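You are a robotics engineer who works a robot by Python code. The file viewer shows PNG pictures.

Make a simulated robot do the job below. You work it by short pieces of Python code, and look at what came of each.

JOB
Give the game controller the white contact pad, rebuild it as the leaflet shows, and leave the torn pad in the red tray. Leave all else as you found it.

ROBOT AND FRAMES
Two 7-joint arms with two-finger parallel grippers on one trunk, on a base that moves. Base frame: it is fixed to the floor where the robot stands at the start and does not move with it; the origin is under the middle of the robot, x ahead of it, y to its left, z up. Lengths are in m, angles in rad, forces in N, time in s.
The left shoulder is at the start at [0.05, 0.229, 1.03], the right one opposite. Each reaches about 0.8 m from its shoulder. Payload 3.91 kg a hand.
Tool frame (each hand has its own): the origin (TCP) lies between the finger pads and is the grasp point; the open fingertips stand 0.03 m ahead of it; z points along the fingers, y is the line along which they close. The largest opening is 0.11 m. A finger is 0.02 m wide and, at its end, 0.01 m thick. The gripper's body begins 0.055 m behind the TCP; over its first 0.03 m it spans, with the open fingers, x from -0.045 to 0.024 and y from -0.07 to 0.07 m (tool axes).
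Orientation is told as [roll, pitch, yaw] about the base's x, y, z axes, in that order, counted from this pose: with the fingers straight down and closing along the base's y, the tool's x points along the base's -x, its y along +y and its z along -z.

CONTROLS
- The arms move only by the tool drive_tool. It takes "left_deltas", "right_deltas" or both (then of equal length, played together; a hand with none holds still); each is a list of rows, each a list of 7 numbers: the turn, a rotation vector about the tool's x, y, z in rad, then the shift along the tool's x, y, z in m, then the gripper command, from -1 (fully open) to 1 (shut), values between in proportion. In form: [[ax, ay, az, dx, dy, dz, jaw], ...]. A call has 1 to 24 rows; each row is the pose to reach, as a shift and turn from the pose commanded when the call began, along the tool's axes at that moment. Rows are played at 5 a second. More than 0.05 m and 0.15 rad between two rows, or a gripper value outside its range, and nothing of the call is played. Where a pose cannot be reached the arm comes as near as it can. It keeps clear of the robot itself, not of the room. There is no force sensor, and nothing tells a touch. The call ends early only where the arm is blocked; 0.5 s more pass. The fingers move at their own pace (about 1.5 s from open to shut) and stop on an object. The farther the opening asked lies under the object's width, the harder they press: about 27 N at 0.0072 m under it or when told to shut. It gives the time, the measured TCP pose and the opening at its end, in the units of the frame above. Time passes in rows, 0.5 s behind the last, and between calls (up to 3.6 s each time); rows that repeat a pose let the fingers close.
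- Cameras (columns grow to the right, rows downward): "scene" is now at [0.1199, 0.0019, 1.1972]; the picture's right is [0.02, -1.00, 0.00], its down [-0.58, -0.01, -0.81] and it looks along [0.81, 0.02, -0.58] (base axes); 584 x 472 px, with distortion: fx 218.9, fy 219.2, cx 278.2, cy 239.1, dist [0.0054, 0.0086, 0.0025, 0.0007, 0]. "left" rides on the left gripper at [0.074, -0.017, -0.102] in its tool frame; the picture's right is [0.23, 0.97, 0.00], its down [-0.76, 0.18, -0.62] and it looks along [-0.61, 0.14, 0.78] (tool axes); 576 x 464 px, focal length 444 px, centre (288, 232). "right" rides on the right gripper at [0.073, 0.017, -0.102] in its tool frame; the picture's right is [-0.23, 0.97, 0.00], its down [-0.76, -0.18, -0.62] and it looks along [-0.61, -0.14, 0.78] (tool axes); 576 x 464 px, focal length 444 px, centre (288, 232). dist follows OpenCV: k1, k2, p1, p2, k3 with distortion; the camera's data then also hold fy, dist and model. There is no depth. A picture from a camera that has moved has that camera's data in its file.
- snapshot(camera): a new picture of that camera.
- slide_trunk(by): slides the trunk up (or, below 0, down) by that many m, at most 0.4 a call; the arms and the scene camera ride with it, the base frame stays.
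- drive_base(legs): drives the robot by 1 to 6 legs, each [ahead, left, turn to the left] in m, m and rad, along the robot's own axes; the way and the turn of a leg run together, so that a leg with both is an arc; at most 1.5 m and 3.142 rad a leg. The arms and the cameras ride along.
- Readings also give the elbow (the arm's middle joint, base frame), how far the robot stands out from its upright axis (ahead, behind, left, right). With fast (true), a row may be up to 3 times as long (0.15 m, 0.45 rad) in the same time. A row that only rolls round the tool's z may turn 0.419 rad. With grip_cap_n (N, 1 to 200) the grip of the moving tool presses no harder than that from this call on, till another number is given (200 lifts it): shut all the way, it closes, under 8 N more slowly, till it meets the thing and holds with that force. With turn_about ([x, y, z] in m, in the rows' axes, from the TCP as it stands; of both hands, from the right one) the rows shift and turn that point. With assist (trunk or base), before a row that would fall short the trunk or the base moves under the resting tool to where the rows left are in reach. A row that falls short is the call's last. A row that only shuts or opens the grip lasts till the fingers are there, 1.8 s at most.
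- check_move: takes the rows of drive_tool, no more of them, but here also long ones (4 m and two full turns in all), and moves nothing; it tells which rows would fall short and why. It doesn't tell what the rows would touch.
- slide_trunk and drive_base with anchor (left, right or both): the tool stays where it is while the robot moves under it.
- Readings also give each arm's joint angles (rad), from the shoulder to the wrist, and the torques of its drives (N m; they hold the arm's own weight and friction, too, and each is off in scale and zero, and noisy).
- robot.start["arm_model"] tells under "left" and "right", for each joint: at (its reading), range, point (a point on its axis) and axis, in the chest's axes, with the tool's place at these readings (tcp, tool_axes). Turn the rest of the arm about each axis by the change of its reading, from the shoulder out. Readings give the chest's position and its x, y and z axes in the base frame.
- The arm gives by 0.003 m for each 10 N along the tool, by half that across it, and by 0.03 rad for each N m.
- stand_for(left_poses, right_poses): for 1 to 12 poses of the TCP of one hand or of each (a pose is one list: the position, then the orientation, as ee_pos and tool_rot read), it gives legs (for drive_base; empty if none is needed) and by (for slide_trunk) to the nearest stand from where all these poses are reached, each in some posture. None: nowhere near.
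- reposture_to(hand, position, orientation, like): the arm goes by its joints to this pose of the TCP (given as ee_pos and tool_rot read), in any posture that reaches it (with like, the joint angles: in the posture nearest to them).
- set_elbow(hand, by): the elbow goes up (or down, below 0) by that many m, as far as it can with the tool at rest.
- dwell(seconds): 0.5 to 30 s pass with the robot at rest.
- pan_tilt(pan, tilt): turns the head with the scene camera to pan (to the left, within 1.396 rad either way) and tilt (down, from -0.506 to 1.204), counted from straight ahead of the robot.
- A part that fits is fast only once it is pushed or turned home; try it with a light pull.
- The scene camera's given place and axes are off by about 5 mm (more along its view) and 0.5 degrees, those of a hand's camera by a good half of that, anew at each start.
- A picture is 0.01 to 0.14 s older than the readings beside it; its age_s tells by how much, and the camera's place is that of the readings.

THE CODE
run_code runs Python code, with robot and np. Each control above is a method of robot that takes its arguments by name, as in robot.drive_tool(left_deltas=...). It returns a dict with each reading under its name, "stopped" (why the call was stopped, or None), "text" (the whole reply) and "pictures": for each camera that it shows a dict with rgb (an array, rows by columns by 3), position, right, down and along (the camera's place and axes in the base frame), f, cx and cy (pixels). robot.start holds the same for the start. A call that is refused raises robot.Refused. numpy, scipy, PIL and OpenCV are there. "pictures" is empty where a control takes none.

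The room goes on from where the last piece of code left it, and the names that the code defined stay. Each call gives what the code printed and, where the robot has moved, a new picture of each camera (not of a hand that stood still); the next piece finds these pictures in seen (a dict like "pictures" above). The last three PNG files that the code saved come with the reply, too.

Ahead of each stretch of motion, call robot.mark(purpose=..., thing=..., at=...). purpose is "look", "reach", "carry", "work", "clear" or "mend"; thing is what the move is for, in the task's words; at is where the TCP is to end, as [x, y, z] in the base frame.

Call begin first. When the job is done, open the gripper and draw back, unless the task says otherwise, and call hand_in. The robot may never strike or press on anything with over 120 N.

Request:
begin()

```text
The code runs in /workdir/runs/start0.
time: 0.0
left_ee_pos: [0.393, 0.1396, 0.9757]
left_tool_rot: [-0.001, -0.001, 0.001]
left_opening: 0.1102
left_joint angles: [1.573, 0.641, -1.114, 1.936, -1.395, 1.997, -1.806]
left_joint torques: [11.46, 0.91, 6.63, -0.24, -0.05, -0.04, -0.01]
left_elbow: [0.3106, 0.3997, 1.0394]
right_ee_pos: [0.3911, -0.1428, 0.9474]
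right_tool_rot: [0.0, -0.001, 0.0]
right_opening: 0.1095
right_joint angles: [1.445, 0.648, -1.058, 1.984, 1.658, -2.011, 1.33]
right_joint torques: [11.74, 1.5, 4.7, -1.38, 0.0, -0.01, 0.09]
right_elbow: [0.3073, -0.4013, 1.0072]
trunk travel left (down, up): [-0.25, 0.253]
robot x, y, heading: [-0.0005, -0.0031, -0.001]
stands out: [0.437, 0.295, 0.468, 0.472]
chest position: [0.0011, -0.0006, 1.0286]
chest axes: [[1.0, 0.0, 0.0], [0.0, 1.0, 0.0], [0.0, 0.0, 1.0]]
head pan, tilt: [0.021, 0.62]
at 0 s; pictures: scene, right, left
```

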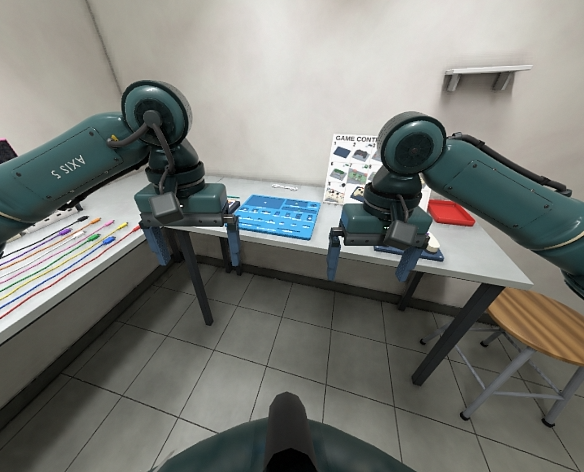

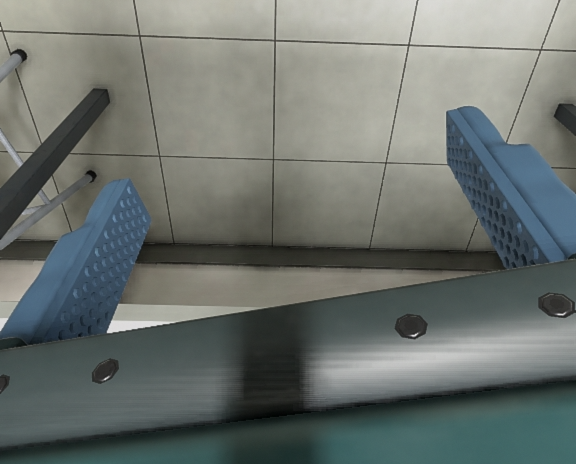

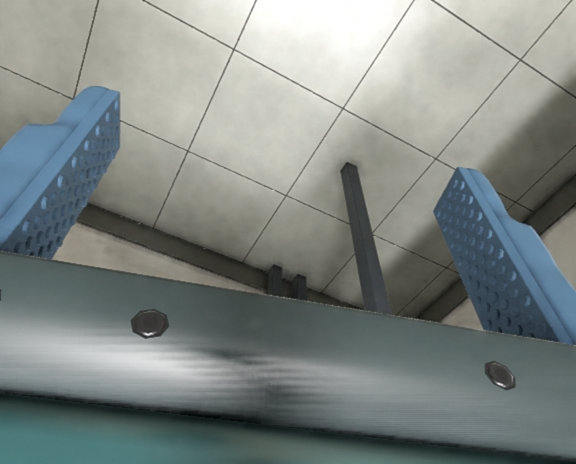

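```python
from PIL import Image
import numpy as np, json
print(robot.start.keys())
for k,v in robot.start.items():
    if k not in('pictures',): print(k, v if k!='text' else '')
for c,p in robot.start['pictures'].items():
    print(c,{k:v for k,v in p.items() if k!='rgb'})
im=Image.fromarray(robot.start['pictures']['scene']['rgb'])
im.crop((200,110,560,320)).resize((1440,840),Image.LANCZOS).save('a.png')
```

```text
dict_keys(['stopped', 'text', 'time', 'left_ee_pos', 'left_tool_rot', 'left_opening', 'left_joint angles', 'left_joint torques', 'left_elbow', 'right_ee_pos', 'right_tool_rot', 'right_opening', 'right_joint angles', 'right_joint torques', 'right_elbow', 'trunk travel left (down, up)', 'robot x, y, heading', 'stands out', 'chest position', 'chest axes', 'head pan, tilt', 'pictures', 'arm_model'])
stopped None
text 
time 0.0
left_ee_pos [0.393, 0.1396, 0.9757]
left_tool_rot [-0.001, -0.001, 0.001]
left_opening 0.1102
left_joint angles [1.573, 0.641, -1.114, 1.936, -1.395, 1.997, -1.806]
left_joint torques [11.46, 0.91, 6.63, -0.24, -0.05, -0.04, -0.01]
left_elbow [0.3106, 0.3997, 1.0394]
right_ee_pos [0.3911, -0.1428, 0.9474]
right_tool_rot [0.0, -0.001, 0.0]
right_opening 0.1095
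right_joint angles [1.445, 0.648, -1.058, 1.984, 1.658, -2.011, 1.33]
right_joint torques [11.74, 1.5, 4.7, -1.38, 0.0, -0.01, 0.09]
right_elbow [0.3073, -0.4013, 1.0072]
trunk travel left (down, up) [-0.25, 0.253]
robot x, y, heading [-0.0005, -0.0031, -0.001]
stands out [0.437, 0.295, 0.468, 0.472]
chest position [0.0011, -0.0006, 1.0286]
chest axes [[1.0, 0.0, 0.0], [0.0, 1.0, 0.0], [0.0, 0.0, 1.0]]
head pan, tilt [0.021, 0.62]
arm_model {'left': {'at': [1.57272, 0.64071, -1.11404, 1.93557, -1.39504, 1.99631, -1.80694], 'range': [[-1.15192, 2.96706], [-0.40143, 2.56563], [-2.56563, 2.56563], [0.03491, 2.51327], [-2.86234, 2.86234], [-2.00713, 2.00713], [-3.00197, 3.00197]], 'point': [[0.05, 0.1646, 0.0], [0.05, 0.229, 0.0], [0.1246, 0.2846, 0.0001], [0.3092, 0.3999, 0.0093], [0.3486, 0.321, 0.0521], [0.3924, 0.1403, 0.1362], [0.3924, 0.1404, 0.0812]], 'axis': [[0.0, -1.0, 0.0], [-0.002, 0.0, 1.0], [-0.8017, -0.5978, -0.0016], [0.2654, -0.3535, -0.897], [-0.2145, 0.8854, -0.4124], [0.9719, 0.2354, -0.0001], [0.0002, -0.0004, 1.0]], 'slides': [False, False, False, False, False, False, False], 'tcp': [0.3923, 0.1404, -0.0538], 'tool_axes': [[-1.0, -0.0014, 0.0002], [-0.0014, 1.0, 0.0004], [-0.0002, 0.0004, -1.0]]}, 'right': {'at': [1.44583, 0.64822, -1.05837, 1.98461, 1.65736, -2.0101, 1.32994], 'range': [[-1.15192, 2.96706], [-0.40143, 2.56563], [-2.56563, 2.56563], [0.03491, 2.51327], [-2.86234, 2.86234], [-2.00713, 2.00713], [-3.00197, 3.00197]], 'point': [[0.05, -0.1646, 0.0], [0.05, -0.229, 0.0], [0.1236, -0.2851, -0.0092], [0.3069, -0.4023, -0.0224], [0.3468, -0.3234, 0.02], [0.3908, -0.1441, 0.1068], [0.3908, -0.1441, 0.0518]], 'axis': [[0.0, -1.0, 0.0], [-0.1246, 0.0, -0.9922], [0.791, -0.6038, -0.0993], [-0.1851, -0.3908, 0.9017], [0.2159, 0.8789, 0.4253], [0.9711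, -0.2386, 0.0], [0.0, 0.0, -1.0]], 'slides': [False, False, False, False, False, False, False], 'tcp': [0.3908, -0.1441, -0.0832], 'tool_axes': [[-1.0, 0.0001, 0.0], [0.0001, 1.0, 0.0], [0.0, 0.0, -1.0]]}}
scene {'position': array([0.1199, 0.0019, 1.1972]), 'right': array([ 0.0209, -0.9998,  0.    ]), 'down': array([-0.5811, -0.0121, -0.8137]), 'along': array([ 0.8136,  0.017 , -0.5812]), 'f': 218.9, 'cx': 278.2, 'cy': 239.1, 'fy': 219.2, 'dist': array([0.0054, 0.0086, 0.0025, 0.0007, 0.    ]), 'model': 'radial', 'age_s': 0.089}
right {'position': array([ 0.3172, -0.1267,  1.0491]), 'right': array([ 2.275e-01,  9.738e-01, -9.000e-04]), 'down': array([ 0.7626, -0.1776,  0.6221]), 'along': array([ 0.6056, -0.1421, -0.783 ]), 'f': 444.2, 'cx': 288.0, 'cy': 232.0, 'age_s': 0.081}
left {'position': array([0.3183, 0.1224, 1.0785]), 'right': array([-2.287e-01,  9.735e-01,  2.000e-04]), 'down': array([0.7611, 0.1787, 0.6235]), 'along': array([ 0.6069,  0.1427, -0.7819]), 'f': 444.2, 'cx': 288.0, 'cy': 232.0, 'age_s': 0.093}
at 0 s; pictures: a.png
```

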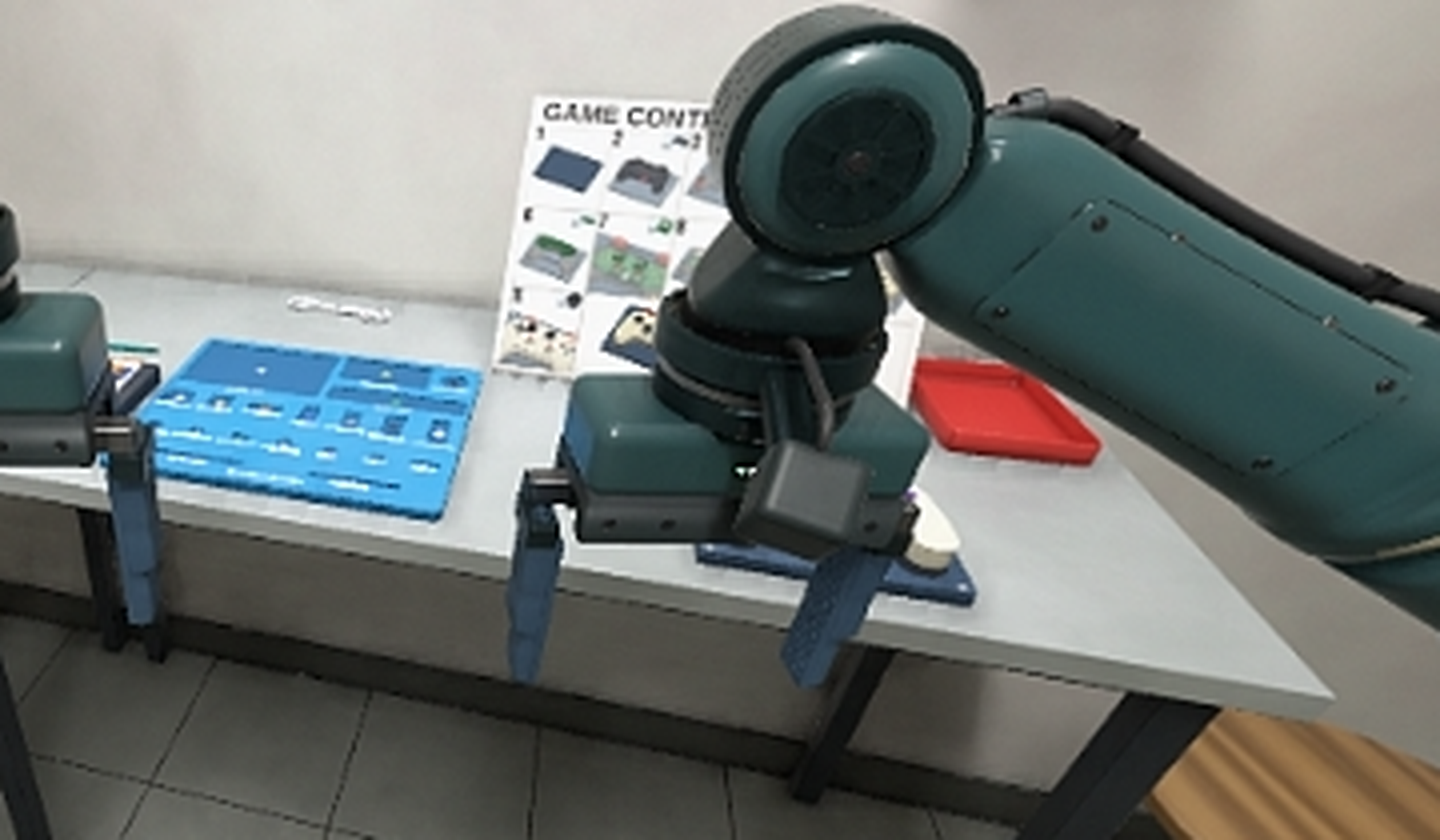

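```python
import cv2
from scipy.spatial.transform import Rotation as Rot
np.set_printoptions(precision=4,suppress=True)
def ray(p,u,v):
    if 'dist' in p:
        K=np.array([[p['f'],0,p['cx']],[0,p.get('fy',p['f']),p['cy']],[0,0,1]])
        x,y=cv2.undistortPoints(np.array([[[u,v]]],float),K,np.array(p['dist']))[0,0]
    else:
        x,y=(u-p['cx'])/p['f'],(v-p['cy'])/p['f']
    d=x*np.array(p['right'])+y*np.array(p['down'])+np.array(p['along'])
    return np.array(p['position']),d/np.linalg.norm(d)
def onz(p,u,v,z):
    o,d=ray(p,u,v); return o+d*(z-o[2])/d[2]
def proj(p,X):
    X=np.atleast_2d(X)-np.array(p['position'])
    c=np.stack([X@p['right'],X@p['down'],X@p['along']],1)
    if 'dist' in p:
        K=np.array([[p['f'],0,p['cx']],[0,p.get('fy',p['f']),p['cy']],[0,0,1]])
        return cv2.projectPoints(c,np.zeros(3),np.zeros(3),K,np.array(p['dist']))[0][:,0]
    return np.stack([p['cx']+p['f']*c[:,0]/c[:,2],p['cy']+p['f']*c[:,1]/c[:,2]],1)
def tri(obs):
    A=np.zeros((3,3));b=np.zeros(3)
    rs=[ray(*o) for o in obs]
    for o,d in rs:
        M=np.eye(3)-np.outer(d,d);A+=M;b+=M@o
    X=np.linalg.solve(A,b)
    return X,[float(np.linalg.norm(np.cross(X-o,d))) for o,d in rs]
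def crop(p,box,s,name,grid=0):
    im=Image.fromarray(p['rgb']).crop(box)
    im=im.resize((int(im.width*s),int(im.height*s)),Image.BICUBIC)
    if grid:
        from PIL import ImageDraw
        d=ImageDraw.Draw(im)
        for x in range((box[0]//grid+1)*grid,box[2],grid):
            X=(x+.5-box[0])*s; d.line([(X,0),(X,8)],fill=(255,255,0)); d.text((X+2,8),str(x),fill=(255,255,0))
        for y in range((box[1]//grid+1)*grid,box[3],grid):
            Y=(y+.5-box[1])*s; d.line([(0,Y),(8,Y)],fill=(255,255,0)); d.text((10,Y-4),str(y),fill=(255,255,0))
    im.save(name)
S0=robot.start['pictures']['scene']
for n,uv in dict(FR=(416,384),FL=(209,324),BR=(402,309),BL=(239,275),stool=(465,419),stool2=(548,424),stool3=(423,342)).items(): print(n,onz(S0,*uv,0))
for z in (0.7,0.75,0.8):
    print(z)
    for n,uv in dict(cornerR=(533,284),edgeL=(228,233),backR=(474,217),mat=(310,239),jig=(443,261),tray=(473,226),pad=(285,187),leaf=(324,203)).items(): print(' ',n,onz(S0,*uv,z))
```

```text
FR [ 0.6041 -0.657   0.    ]
FL [0.9    0.4401 0.    ]
BR [ 1.0365 -0.7815  0.    ]
BL [1.3182 0.327  0.    ]
stool [ 0.479  -0.7993  0.    ]
stool2 [ 0.4844 -1.1304  0.    ]
stool3 [ 0.8174 -0.8014  0.    ]
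0.7
  cornerR [ 0.6049 -0.7494  0.7   ]
  edgeL [0.8545 0.2215 0.7   ]
  backR [ 1.0089 -0.8623  0.7   ]
  mat [ 0.8193 -0.1078  0.7   ]
  jig [ 0.7011 -0.5481  0.7   ]
  tray [ 0.9314 -0.8048  0.7   ]
  pad [ 1.3421 -0.0124  0.7   ]
  leaf [ 1.1362 -0.2096  0.7   ]
0.75
  cornerR [ 0.5562 -0.6739  0.75  ]
  edgeL [0.7806 0.1995 0.75  ]
  backR [ 0.9195 -0.7754  0.75  ]
  mat [ 0.7489 -0.0968  0.75  ]
  jig [ 0.6427 -0.4928  0.75  ]
  tray [ 0.8498 -0.7237  0.75  ]
  pad [ 1.2191 -0.011   0.75  ]
  leaf [ 1.034  -0.1883  0.75  ]
0.8
  cornerR [ 0.5074 -0.5983  0.8   ]
  edgeL [0.7067 0.1774 0.8   ]
  backR [ 0.8301 -0.6885  0.8   ]
  mat [ 0.6786 -0.0858  0.8   ]
  jig [ 0.5842 -0.4375  0.8   ]
  tray [ 0.7682 -0.6425  0.8   ]
  pad [ 1.0962 -0.0095  0.8   ]
  leaf [ 0.9318 -0.1671  0.8   ]
at 0 s; pictures: none, as the robot has not moved
```

```python
robot.mark(purpose="look",thing="floor in front of the table",at=[0.391,-0.143,0.947])
r=robot.pan_tilt(pan=-0.26,tilt=1.0)
print(r['text'])
S1=r['pictures']['scene']
for n,uv in dict(a=(0,343),b=(140,240),c=(0,322),d=(143,232)).items(): print(n,onz(S0,*uv,0.75))
```

```text
time: 1.2
left_ee_pos: [0.393, 0.1396, 0.9757]
left_tool_rot: [-0.001, -0.001, 0.001]
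left_opening: 0.1102
left_joint angles: [1.573, 0.641, -1.114, 1.936, -1.395, 1.997, -1.806]
left_joint torques: [11.31, 1.17, 6.57, -0.42, -0.02, -0.03, -0.05]
left_elbow: [0.3106, 0.3997, 1.0394]
right_ee_pos: [0.3911, -0.1427, 0.9474]
right_tool_rot: [0.0, -0.001, 0.0]
right_opening: 0.1095
right_joint angles: [1.445, 0.648, -1.058, 1.984, 1.658, -2.011, 1.33]
right_joint torques: [11.46, 1.37, 4.83, -1.78, 0.08, -0.03, 0.12]
right_elbow: [0.3073, -0.4013, 1.0072]
trunk travel left (down, up): [-0.25, 0.253]
robot x, y, heading: [-0.0005, -0.0031, -0.001]
stands out: [0.437, 0.295, 0.468, 0.472]
chest position: [0.0011, -0.0006, 1.0286]
chest axes: [[1.0, 0.0, 0.0], [0.0, 1.0, 0.0], [0.0, 0.0, 1.0]]
head pan, tilt: [-0.26, 0.998]
Traceback (most recent call last):
  File "code3", line 5, in <module>
    S1=r['pictures']['scene']
       ~~~~~~~~~~~~~^^^^^^^^^
KeyError: 'scene'
at 1 s; pictures: scene
```

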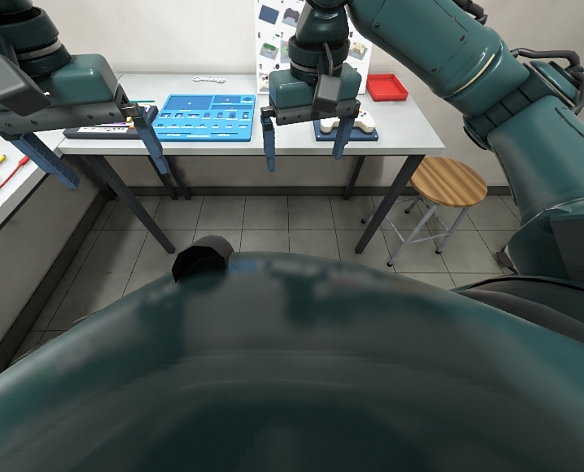

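```python
S1=seen['scene']
print({k:v for k,v in S1.items() if k!='rgb'})
crop(S1,(40,0,460,170),3.6,'a.png',20)
for n,uv in dict(a=(0,343),b=(140,240),c=(0,322),d=(143,232)).items(): print(n,onz(S0,*uv,0.75))
for n,uv in dict(FR=(358,254),FL=(172,254),BR=(347,199),BL=(188,199)).items(): print(n,onz(S1,*uv,0))
for n,uv in dict(cR=(445,147),cL=(57,147),bR=(411,75),bL=(122,74)).items(): print(n,onz(S1,*uv,0.75))
```

```text
{'position': array([ 0.0985, -0.0184,  1.1661]), 'right': array([-0.257 , -0.9664,  0.    ]), 'down': array([-0.8127,  0.2161, -0.5411]), 'along': array([ 0.523 , -0.139 , -0.8409]), 'f': 218.9, 'cx': 278.2, 'cy': 239.1, 'fy': 219.2, 'dist': array([0.0054, 0.0086, 0.0025, 0.0007, 0.    ]), 'model': 'radial', 'age_s': 0.099}
a [0.3666 0.5854 0.75  ]
b [0.7317 0.4974 0.75  ]
c [0.4146 0.6372 0.75  ]
d [0.7817 0.5134 0.75  ]
FR [ 0.5964 -0.651   0.    ]
FL [0.8865 0.4387 0.    ]
BR [ 1.0278 -0.7763  0.    ]
BL [1.3218 0.3271 0.    ]
cR [ 0.5517 -0.6685  0.75  ]
cL [0.8547 0.4782 0.75  ]
bR [ 1.0226 -0.8539  0.75  ]
bL [1.3504 0.3464 0.75  ]
at 1 s; pictures: a.png
```

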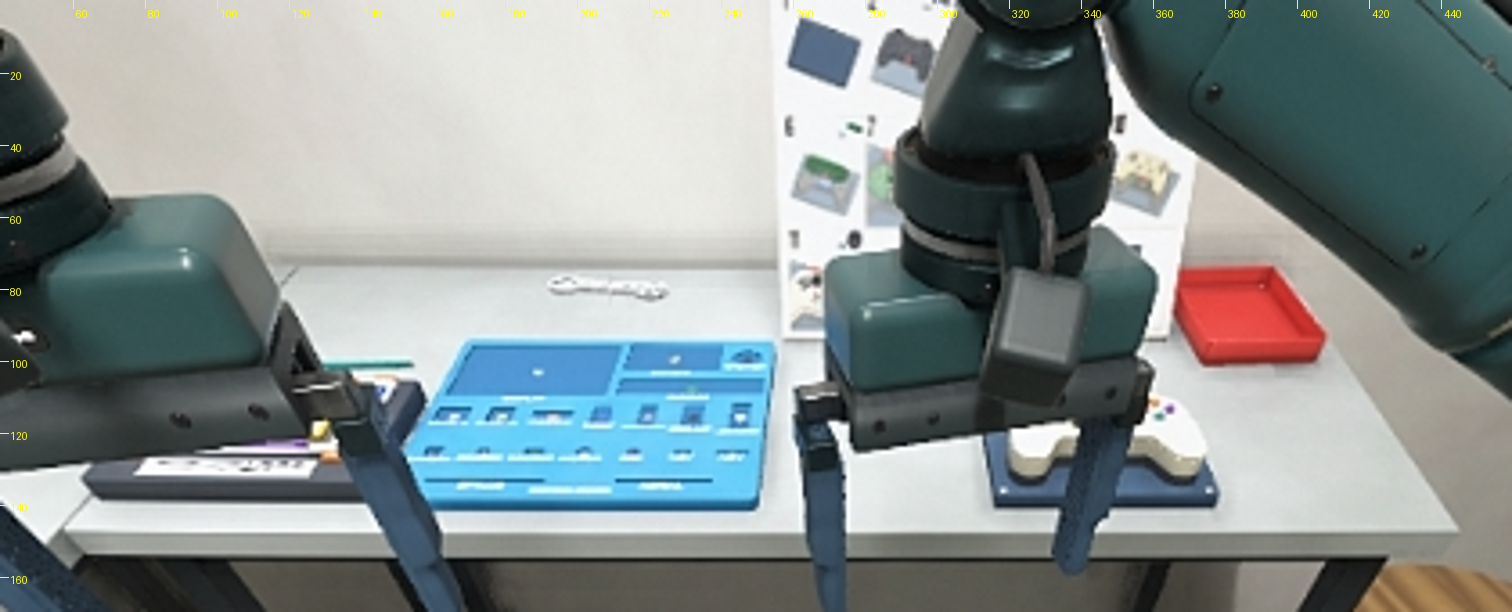

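```python
robot.mark(purpose="reach",thing="work table with the game controller",at=[0.745,-0.295,0.947])
r=robot.drive_base(legs=[[0.405,0.0,-0.257]])
print(r['text'])
r=robot.pan_tilt(pan=0.0,tilt=0.65)
```

```text
time: 4.0
left_ee_pos: [0.8145, -0.016, 0.9765]
left_tool_rot: [0.0, 0.001, -0.258]
left_opening: 0.1102
left_joint angles: [1.573, 0.641, -1.114, 1.936, -1.395, 1.997, -1.806]
left_joint torques: [11.61, 1.44, 6.56, -0.21, -0.04, -0.05, -0.03]
left_elbow: [0.7982, 0.2547, 1.0408]
right_ee_pos: [0.7387, -0.2917, 0.9458]
right_tool_rot: [-0.002, 0.001, -0.26]
right_opening: 0.1095
right_joint angles: [1.445, 0.648, -1.058, 1.984, 1.658, -2.011, 1.33]
right_joint torques: [11.8, 1.43, 4.37, -1.56, 0.02, -0.03, 0.14]
right_elbow: [0.5902, -0.5187, 1.0063]
trunk travel left (down, up): [-0.25, 0.253]
robot x, y, heading: [0.4001, -0.0519, -0.264]
stands out: [0.437, 0.295, 0.468, 0.472]
chest position: [0.3986, -0.0518, 1.0296]
chest axes: [[0.9663, -0.2573, -0.0001], [0.2573, 0.9663, 0.0], [0.0001, -0.0001, 1.0]]
head pan, tilt: [-0.26, 0.998]
at 5 s; pictures: scene, right, left
```

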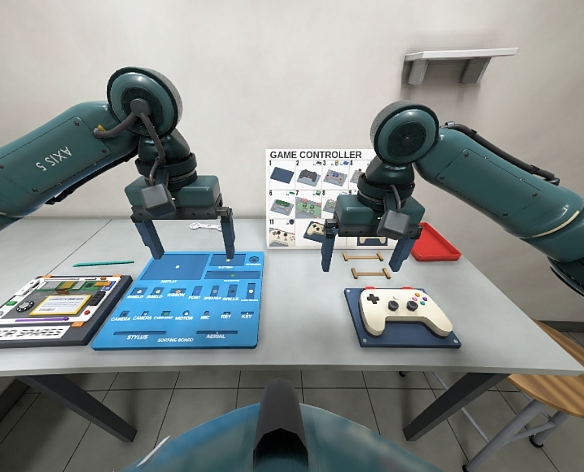

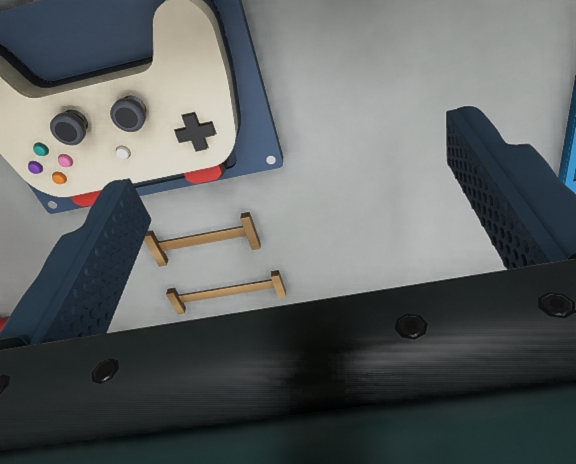

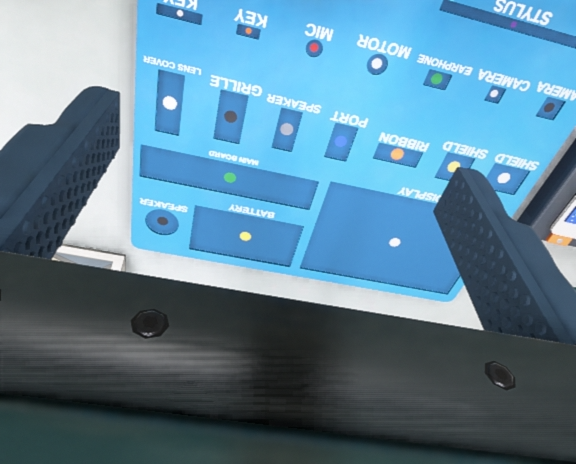

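```python
S2=seen['scene'];R2=seen['right'];L2=seen['left']
crop(S2,(255,140,475,360),5,'a.png',20)
crop(R2,(0,0,300,330),3.4,'b.png',20)
crop(S2,(0,200,280,360),5,'c.png',20)
```

```text
at 5 s; pictures: a.png, b.png, c.png
```

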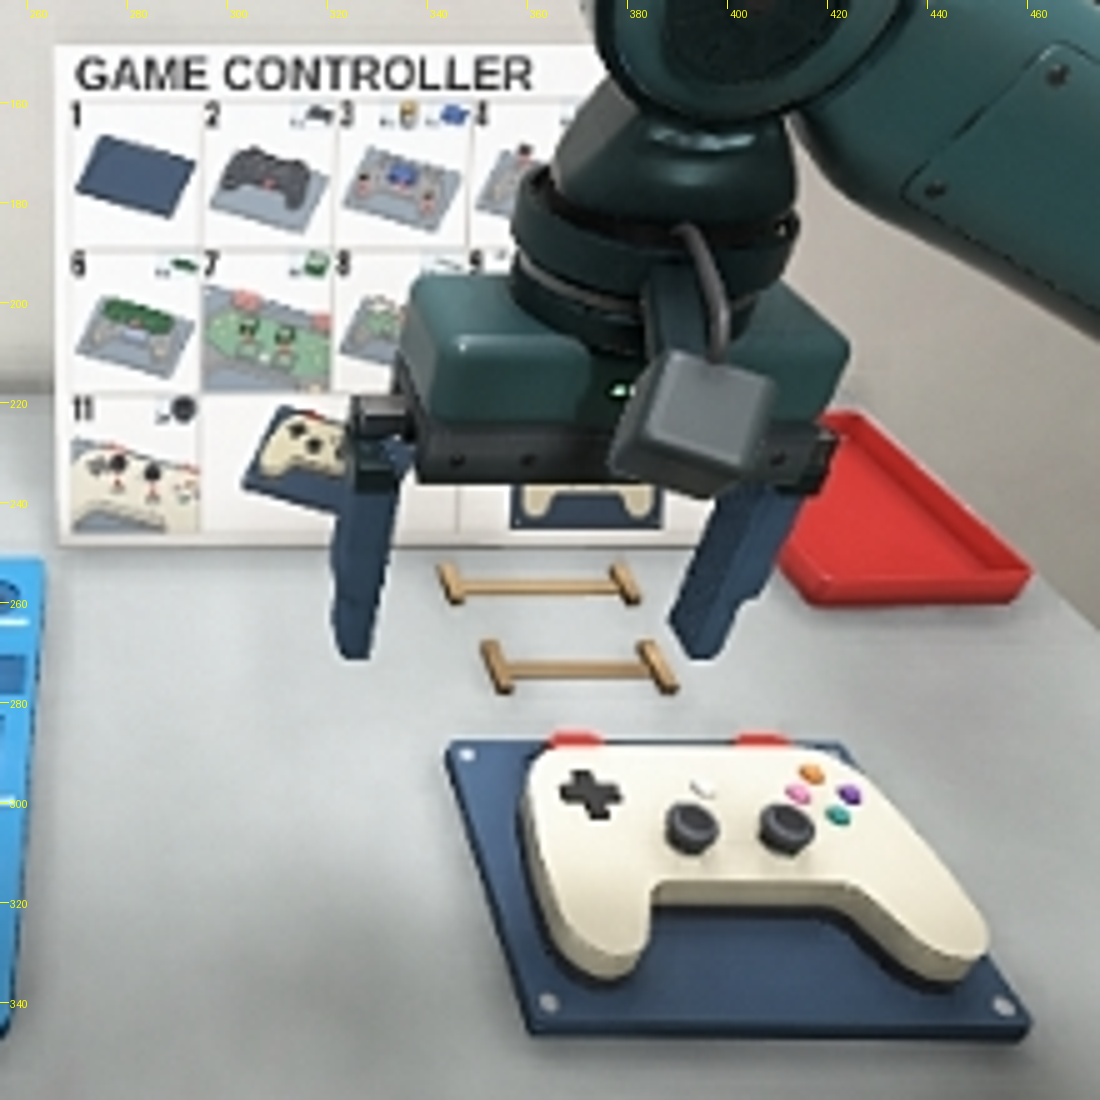

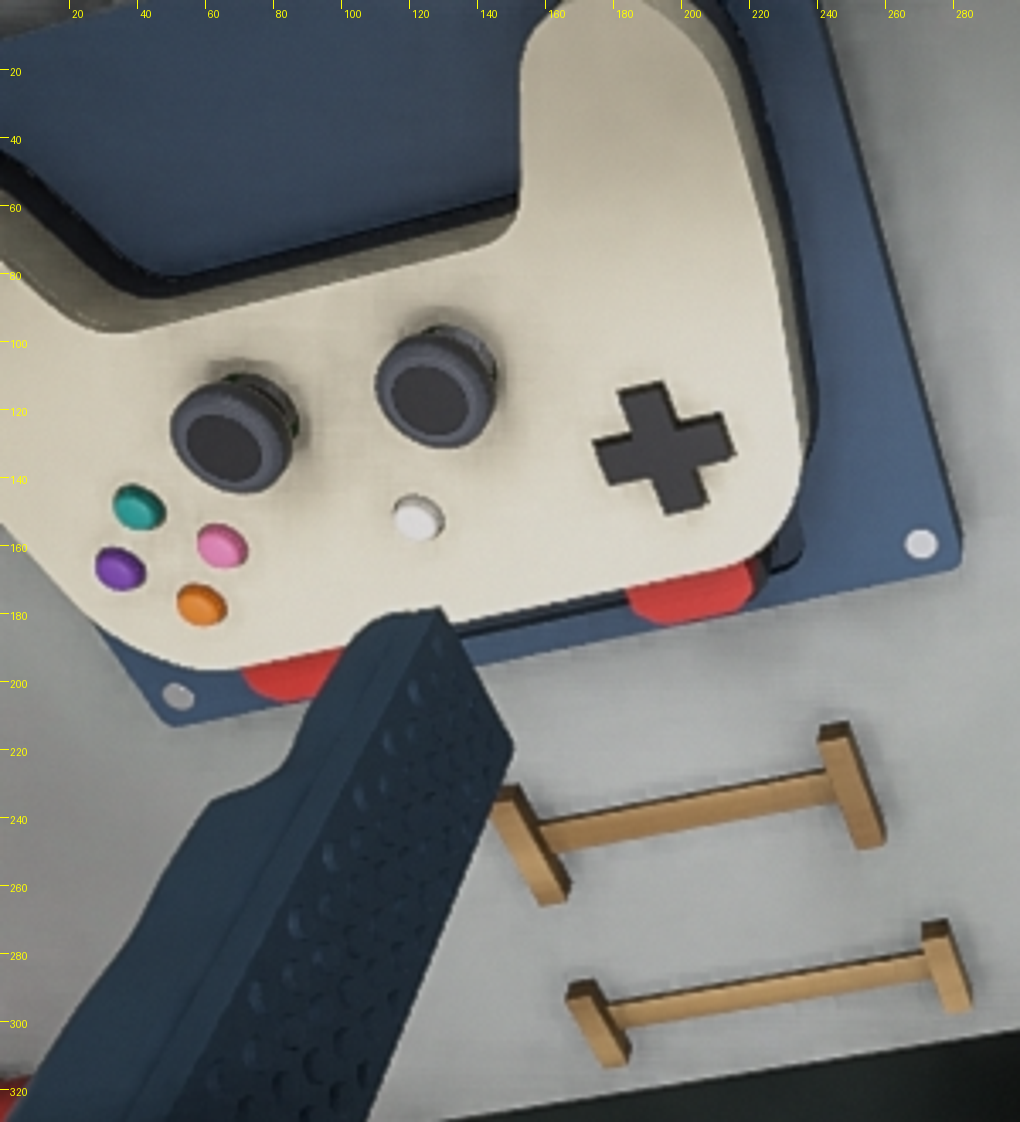

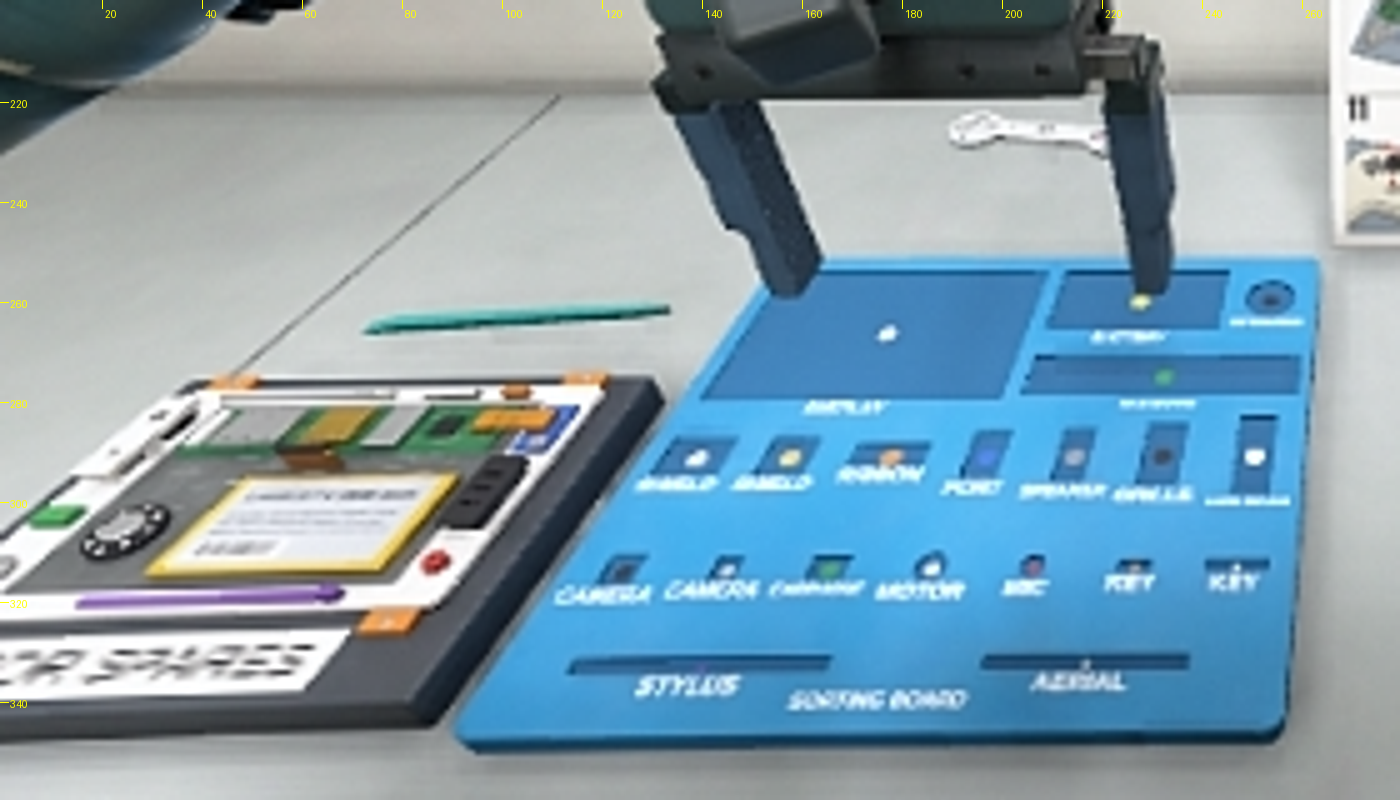

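```python
for n,p in (('S2',S2),('R2',R2),('L2',L2)): print(n,{k:v for k,v in p.items() if k!='rgb'})
def c2p(box,s,x,y): return (box[0]+x/s-.5,box[1]+y/s-.5)
A=lambda x,y:c2p((255,140),5,x,y)
B=lambda x,y:c2p((0,0),3.4,x,y)
C=lambda x,y:c2p((0,200),5,x,y)
for n,a,b in [('dotBL',(467,754),(921,544)),('orange',(812,773),(202,605)),('purple',(849,794),(120,568)),('teal',(838,816),(139,506)),('pink',(798,793),(222,545)),('white',(703,788),(418,517)),('dpad',(590,794),(664,448)),('capL',(692,821),(431,399)),('capR',(788,821),(225,447))]:
    print(n,tri([(S2,*A(*a)),(R2,*B(*b))]))
for n,a,b in [('disp',(887,333),(394.5,242)),('main',(1163,377),(230,177)),('lens',(1254,456),(170,103)),('ribbon',(891,457),(397,154)),('mic',(1033,565),(314,48))]:
    print(n,tri([(S2,*C(*a)),(L2,*b)]))
```

```text
S2 {'position': array([ 0.5139, -0.0825,  1.1947]), 'right': array([-0.2585, -0.966 ,  0.    ]), 'down': array([-0.5831,  0.1561, -0.7973]), 'along': array([ 0.7702, -0.2061, -0.6036]), 'f': 218.9, 'cx': 278.2, 'cy': 239.1, 'fy': 219.2, 'dist': array([0.0054, 0.0086, 0.0025, 0.0007, 0.    ]), 'model': 'radial', 'age_s': 0.104}
R2 {'position': array([ 0.6729, -0.2562,  1.048 ]), 'right': array([0.4708, 0.8822, 0.0001]), 'down': array([ 0.6903, -0.3684,  0.6228]), 'along': array([ 0.5495, -0.2932, -0.7824]), 'f': 444.2, 'cx': 288.0, 'cy': 232.0, 'age_s': 0.097}
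L2 {'position': array([ 0.7385, -0.0152,  1.0785]), 'right': array([0.0285, 0.9996, 0.    ]), 'down': array([ 0.7819, -0.0223,  0.623 ]), 'along': array([ 0.6227, -0.0177, -0.7823]), 'f': 444.2, 'cx': 288.0, 'cy': 232.0, 'age_s': 0.108}
dotBL (array([ 0.8045, -0.3371,  0.7755]), [0.0031576661762128927, 0.003157666176212956])
orange (array([ 0.7326, -0.4473,  0.8161]), [0.0010965144014037178, 0.0010965144014035424])
purple (array([ 0.7208, -0.4563,  0.8138]), [0.0010843787835295153, 0.0010843787835294908])
teal (array([ 0.7139, -0.4454,  0.8116]), [0.0010434616274808306, 0.0010434616274807012])
pink (array([ 0.7255, -0.4347,  0.8159]), [0.0006200430042051614, 0.000620043004205313])
white (array([ 0.7381, -0.4004,  0.8146]), [0.0006448272203711489, 0.0006448272203711857])
dpad (array([ 0.7504, -0.3573,  0.8084]), [0.0017670930296574143, 0.001767093029657583])
capL (array([ 0.7213, -0.3801,  0.8209]), [0.0010121166485397533, 0.0010121166485398175])
capR (array([ 0.7112, -0.4151,  0.8225]), [5.1684313263118504e-05, 5.168431326337431e-05])
disp (array([0.9703, 0.0632, 0.8035]), [0.0009138759016406938, 0.0009138759016406406])
main (array([ 0.9186, -0.0675,  0.7853]), [0.0029938986272786314, 0.0029938986272785273])
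lens (array([ 0.8607, -0.1041,  0.7799]), [0.003325384155080114, 0.0033253841550801217])
ribbon (array([0.8975, 0.0582, 0.7909]), [0.0012533104947306634, 0.0012533104947306118])
mic (array([ 0.8236, -0.0034,  0.7862]), [0.0024074104848491058, 0.0024074104848490403])
at 5 s; pictures: none, as the robot has not moved
```

```python
TH=-0.258; TO=np.array([0.4,-0.052,0.0]); RT=Rot.from_euler('z',TH).as_matrix()
def t2b(p): return TO+np.asarray(p,float)@RT.T
def b2t(p): return (np.asarray(p,float)-TO)@RT
R0=np.diag([-1.,1,-1])
def rpy2R(rpy): return Rot.from_euler('xyz',rpy).as_matrix()@R0
def R2rpy(R): return Rot.from_matrix(R@R0).as_euler('xyz')
def RTool(yaw=0,pitch=0,roll=0): # orientation in table axes -> base
    return RT@rpy2R([roll,pitch,yaw])
last=r
def meas(h,rr=None):
    rr=rr or last
    return np.array(rr[h+'_ee_pos']),rpy2R(rr[h+'_tool_rot'])
CAM={}
for h in('left','right'):
    p,R=meas(h,robot.start);c=robot.start['pictures'][h]
    CAM[h]=dict(t=R.T@(c['position']-p),right=R.T@c['right'],down=R.T@c['down'],along=R.T@c['along'])
    print(h,CAM[h])
def vcam(h,p,R):
    c=CAM[h];return dict(position=p+R@c['t'],right=R@c['right'],down=R@c['down'],along=R@c['along'],f=444.2,cx=288.,cy=232.)
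ZT=0.768
print('leaf BL',b2t(onz(S2,266,249,ZT)), 'S1 BR',b2t(onz(S1,364,93,ZT)),'S1 BL',b2t(onz(S1,257,93,ZT)))
print(b2t(tri([(S2,266,149),(S0,333,134)])[0]))
print('pad',b2t(onz(S2,*C(950,130),ZT)),b2t(onz(S1,192,79,ZT)),b2t(onz(S1,225,81,ZT)))
print('tray',[b2t(onz(S2,*A(*q),ZT+0.02)) for q in [(810,575),(1030,570),(860,412)]])
for z in(0.75,0.76,0.77,0.78):
    print(z,b2t(onz(S1,445,147,z)),b2t(onz(S2,584,366,z)),b2t(onz(S2,300,366,z)),b2t(onz(S1,300,147,z)),b2t(onz(S0,533,284,z)))
```

```text
left {'t': array([ 0.0746, -0.0172, -0.1029]), 'right': array([ 0.2277,  0.9737, -0.0014]), 'down': array([-0.7619,  0.1773, -0.6229]), 'along': array([-0.6063,  0.1429,  0.7824])}
right {'t': array([ 0.0738,  0.0161, -0.1018]), 'right': array([-0.2275,  0.9738,  0.0011]), 'down': array([-0.7632, -0.1776, -0.6213]), 'along': array([-0.6048, -0.1421,  0.7836])}
leaf BL [0.6318 0.035  0.768 ] S1 BR [ 0.6111 -0.3692  0.768 ] S1 BL [0.6144 0.0344 0.768 ]
[0.8254 0.0377 1.0084]
pad [0.7623 0.3095 0.768 ] [0.7308 0.3042 0.768 ] [0.7141 0.1683 0.768 ]
tray [array([ 0.5832, -0.3902,  0.788 ]), array([ 0.588 , -0.5148,  0.788 ]), array([ 0.7521, -0.5098,  0.788 ])]
0.75 [ 0.304  -0.5573  0.75  ] [ 0.3164 -0.5691  0.75  ] [ 0.3064 -0.0424  0.75  ] [ 0.3072 -0.1131  0.75  ] [ 0.3097 -0.5614  0.75  ]
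0.76 [ 0.2895 -0.545   0.76  ] [ 0.3119 -0.5564  0.76  ] [ 0.3022 -0.0415  0.76  ] [ 0.2926 -0.1114  0.76  ] [ 0.2964 -0.5493  0.76  ]
0.77 [ 0.275  -0.5327  0.77  ] [ 0.3075 -0.5436  0.77  ] [ 0.2979 -0.0405  0.77  ] [ 0.278  -0.1098  0.77  ] [ 0.2831 -0.5372  0.77  ]
0.78 [ 0.2605 -0.5204  0.78  ] [ 0.303  -0.5308  0.78  ] [ 0.2937 -0.0396  0.78  ] [ 0.2634 -0.1081  0.78  ] [ 0.2698 -0.5251  0.78  ]
at 5 s; pictures: none, as the robot has not moved
```

```python
ZT=0.755
cmd={h:meas(h) for h in('left','right')}
def sync(h=None):
    for k in ([h] if h else ['left','right']): cmd[k]=meas(k)
jaw={'left':-1.,'right':-1.}
def J(w): return float(np.clip(1-2*w/0.11,-1,1))
def delta(h,p,R,j):
    p0,R0_=cmd[h]
    return [*Rot.from_matrix(R0_.T@R).as_rotvec(),*(R0_.T@(p-p0)),j]
def chk(h,poses):
    rows=[delta(h,p,R,jaw[h]) for p,R in poses]
    o=robot.check_move(**{h+'_deltas':rows}); return o['text'] if isinstance(o,dict) else o
leaf=t2b([[0.65,0.037,ZT],[0.65,-0.38,ZT],[0.74,0.037,1.03],[0.74,-0.38,1.03],[0.68,-0.2,0.85],[0.71,-0.2,0.93]])
for pos,yaw,pit in [((0.47,-0.2,0.95),0.15,-0.8),((0.47,-0.2,0.97),0.2,-0.8),((0.45,-0.22,0.95),0.2,-0.85)]:
    R=RTool(0,pit)@Rot.from_euler('z',-0.23).as_matrix()
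    c=vcam('right',t2b(pos),R)
    print(pos,b2t(c['position']),c['right']@RT,proj(c,leaf).round().tolist())
    print(chk('right',[(t2b(pos),R)]))
```

```text
(0.47, -0.2, 0.95) [ 0.3444 -0.2011  0.9667] [ 0.0005  1.     -0.0011] [[614.0, -14.0], [44.0, -14.0], [561.0, 350.0], [83.0, 349.0], [290.0, 126.0], [290.0, 232.0]]
every row is in reach
(0.47, -0.2, 0.97) [ 0.3444 -0.2011  0.9867] [ 0.0005  1.     -0.0011] [[612.0, -39.0], [46.0, -40.0], [560.0, 327.0], [84.0, 326.0], [290.0, 101.0], [290.0, 208.0]]
every row is in reach
(0.45, -0.22, 0.95) [ 0.3237 -0.2211  0.9604] [ 0.0005  1.     -0.0011] [[630.0, -17.0], [79.0, -18.0], [566.0, 330.0], [117.0, 329.0], [314.0, 119.0], [313.0, 219.0]]
every row is in reach
at 5 s; pictures: scene
```

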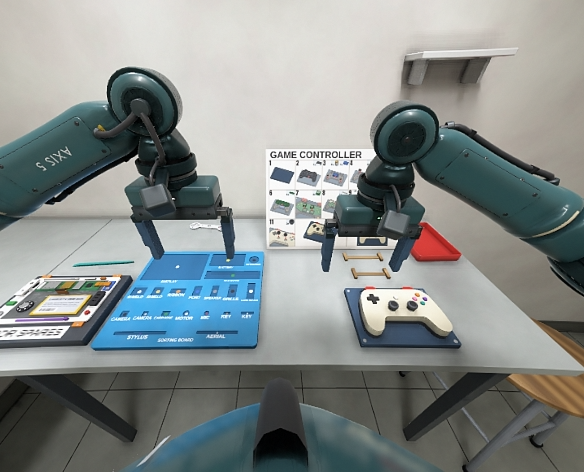

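```python
from scipy.spatial.transform import Slerp
def plan(h,wps,v=0.04,w=0.125,blend=0.0,hold=0):
    """wps: list of (p,R,jaw[,v]) in base frame. Gives eased rows of (p,R,jaw)."""
    P=[cmd[h][0]];Q=[cmd[h][1]];G=[jaw[h]];T=[0.]
    for wp in wps:
        p,R,j=wp[:3];vv=wp[3] if len(wp)>3 else v
        R=Q[-1] if R is None else R; j=G[-1] if j is None else j
        d=max(np.linalg.norm(p-P[-1])/vv,Rot.from_matrix(Q[-1].T@R).magnitude()/w,abs(j-G[-1])/0.3,1e-3)
        P.append(np.array(p,float));Q.append(R);G.append(j);T.append(T[-1]+d)
    P=np.array(P);T=np.array(T);sl=Slerp(T,Rot.from_matrix(np.array(Q)))
    n=int(np.ceil(T[-1]+1.0)); n=max(n,2)
    wt=np.ones(n); 
    if n>2: wt[0]=wt[-1]=0.5
    s=np.cumsum(wt)/wt.sum()*T[-1]
    out=[]
    for t in s:
        t=min(t,T[-1])
        out.append((np.array([np.interp(t,T,P[:,k]) for k in range(3)]),sl(t).as_matrix(),float(np.interp(t,T,G))))
    return out+[out[-1]]*hold
def play(plans,**kw):
    global last
    n=max(len(x) for x in plans.values())
    plans={h:x+[x[-1]]*(n-len(x)) for h,x in plans.items()}
    for i in range(0,n,24):
        a={h+'_deltas':[delta(h,*q) for q in x[i:i+24]] for h,x in plans.items()}
        last=robot.drive_tool(**a,**kw)
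        for h,x in plans.items():
            q=x[i:i+24][-1];cmd[h]=(q[0],q[1]);jaw[h]=q[2]
        if last['stopped']:
            print('STOPPED',last['stopped'],last['text']);
            for h in plans: sync(h)
            break
    for h in plans: rep(h)
    return last
def rep(h):
    p,R=meas(h);e=(p-cmd[h][0])@RT
    print(h,'t',last['time'],'T',b2t(p),'rpy',R2rpy(RT.T@R),'err mm',(e*1000).round(1),'open',last[h+'_opening'],'q',last[h+'_joint angles'])
def go(h,wps,v=0.04,w=0.125,hold=0,**kw): return play({h:plan(h,wps,v,w,hold=hold)},**kw)
def up(p,name,s=2,box=None):
    im=Image.fromarray(p['rgb'])
    if box: im=im.crop(box)
    im.rotate(180).resize((int(im.width*s),int(im.height*s)),Image.BICUBIC).save(name)
Rl=RTool(0,-0.8)@Rot.from_euler('z',-0.23).as_matrix()
pl=t2b((0.47,-0.2,0.925))
robot.mark(purpose="look",thing="leaflet",at=pl.tolist())
go('right',[(pl,Rl,-1)])
R3=last['pictures']['right']
up(R3,'a.png',2.6,(0,0,576,350))
```

```text
right t 7.2 T [ 0.4706 -0.2006  0.9254] rpy [-0.225 -0.777  0.319] err mm [ 0.6 -0.6  0.4] open 0.1095 q [1.485, 1.002, -1.354, 2.29, 0.866, -1.464, 1.045]
Traceback (most recent call last):
  File "code10", line 48, in <module>
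    R3=last['pictures']['right']
       ~~~~~~~~~~~~~~~~^^^^^^^^^
KeyError: 'right'
at 7 s; pictures: scene, right
```

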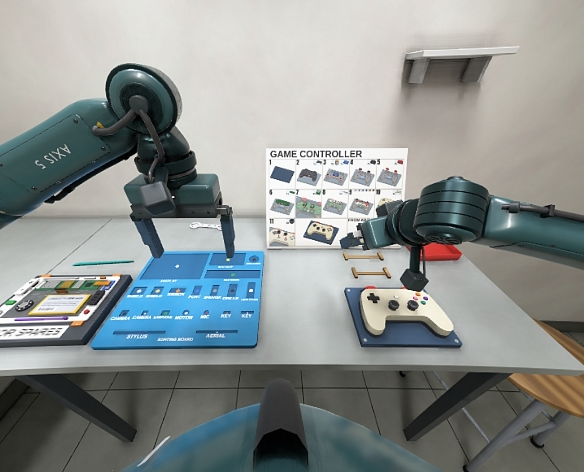

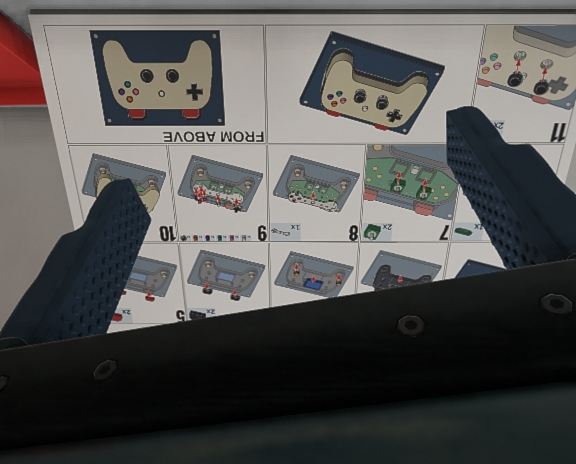

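```python
R3=seen['right'];S3=seen['scene']
def snap(c,n=1):
    ps=[]
    for i in range(n):
        o=robot.snapshot(camera=c); ps.append(o['pictures'][c])
    p=dict(ps[-1]); p['rgb']=np.mean([q['rgb'].astype(float) for q in ps],0).round().astype(np.uint8); return p
R3=snap('right',4)
def bright(p,g=1.5):
    q=dict(p);q['rgb']=np.clip(p['rgb']*float(g),0,255).astype(np.uint8);return q
up(bright(R3),'a.png',2.6,(0,0,576,350))
up(bright(R3),'b.png',7,(165,140,375,250))
crop(S3,(260,140,415,255),8,'c.png')
```

```text
at 7 s; pictures: a.png, b.png, c.png
```

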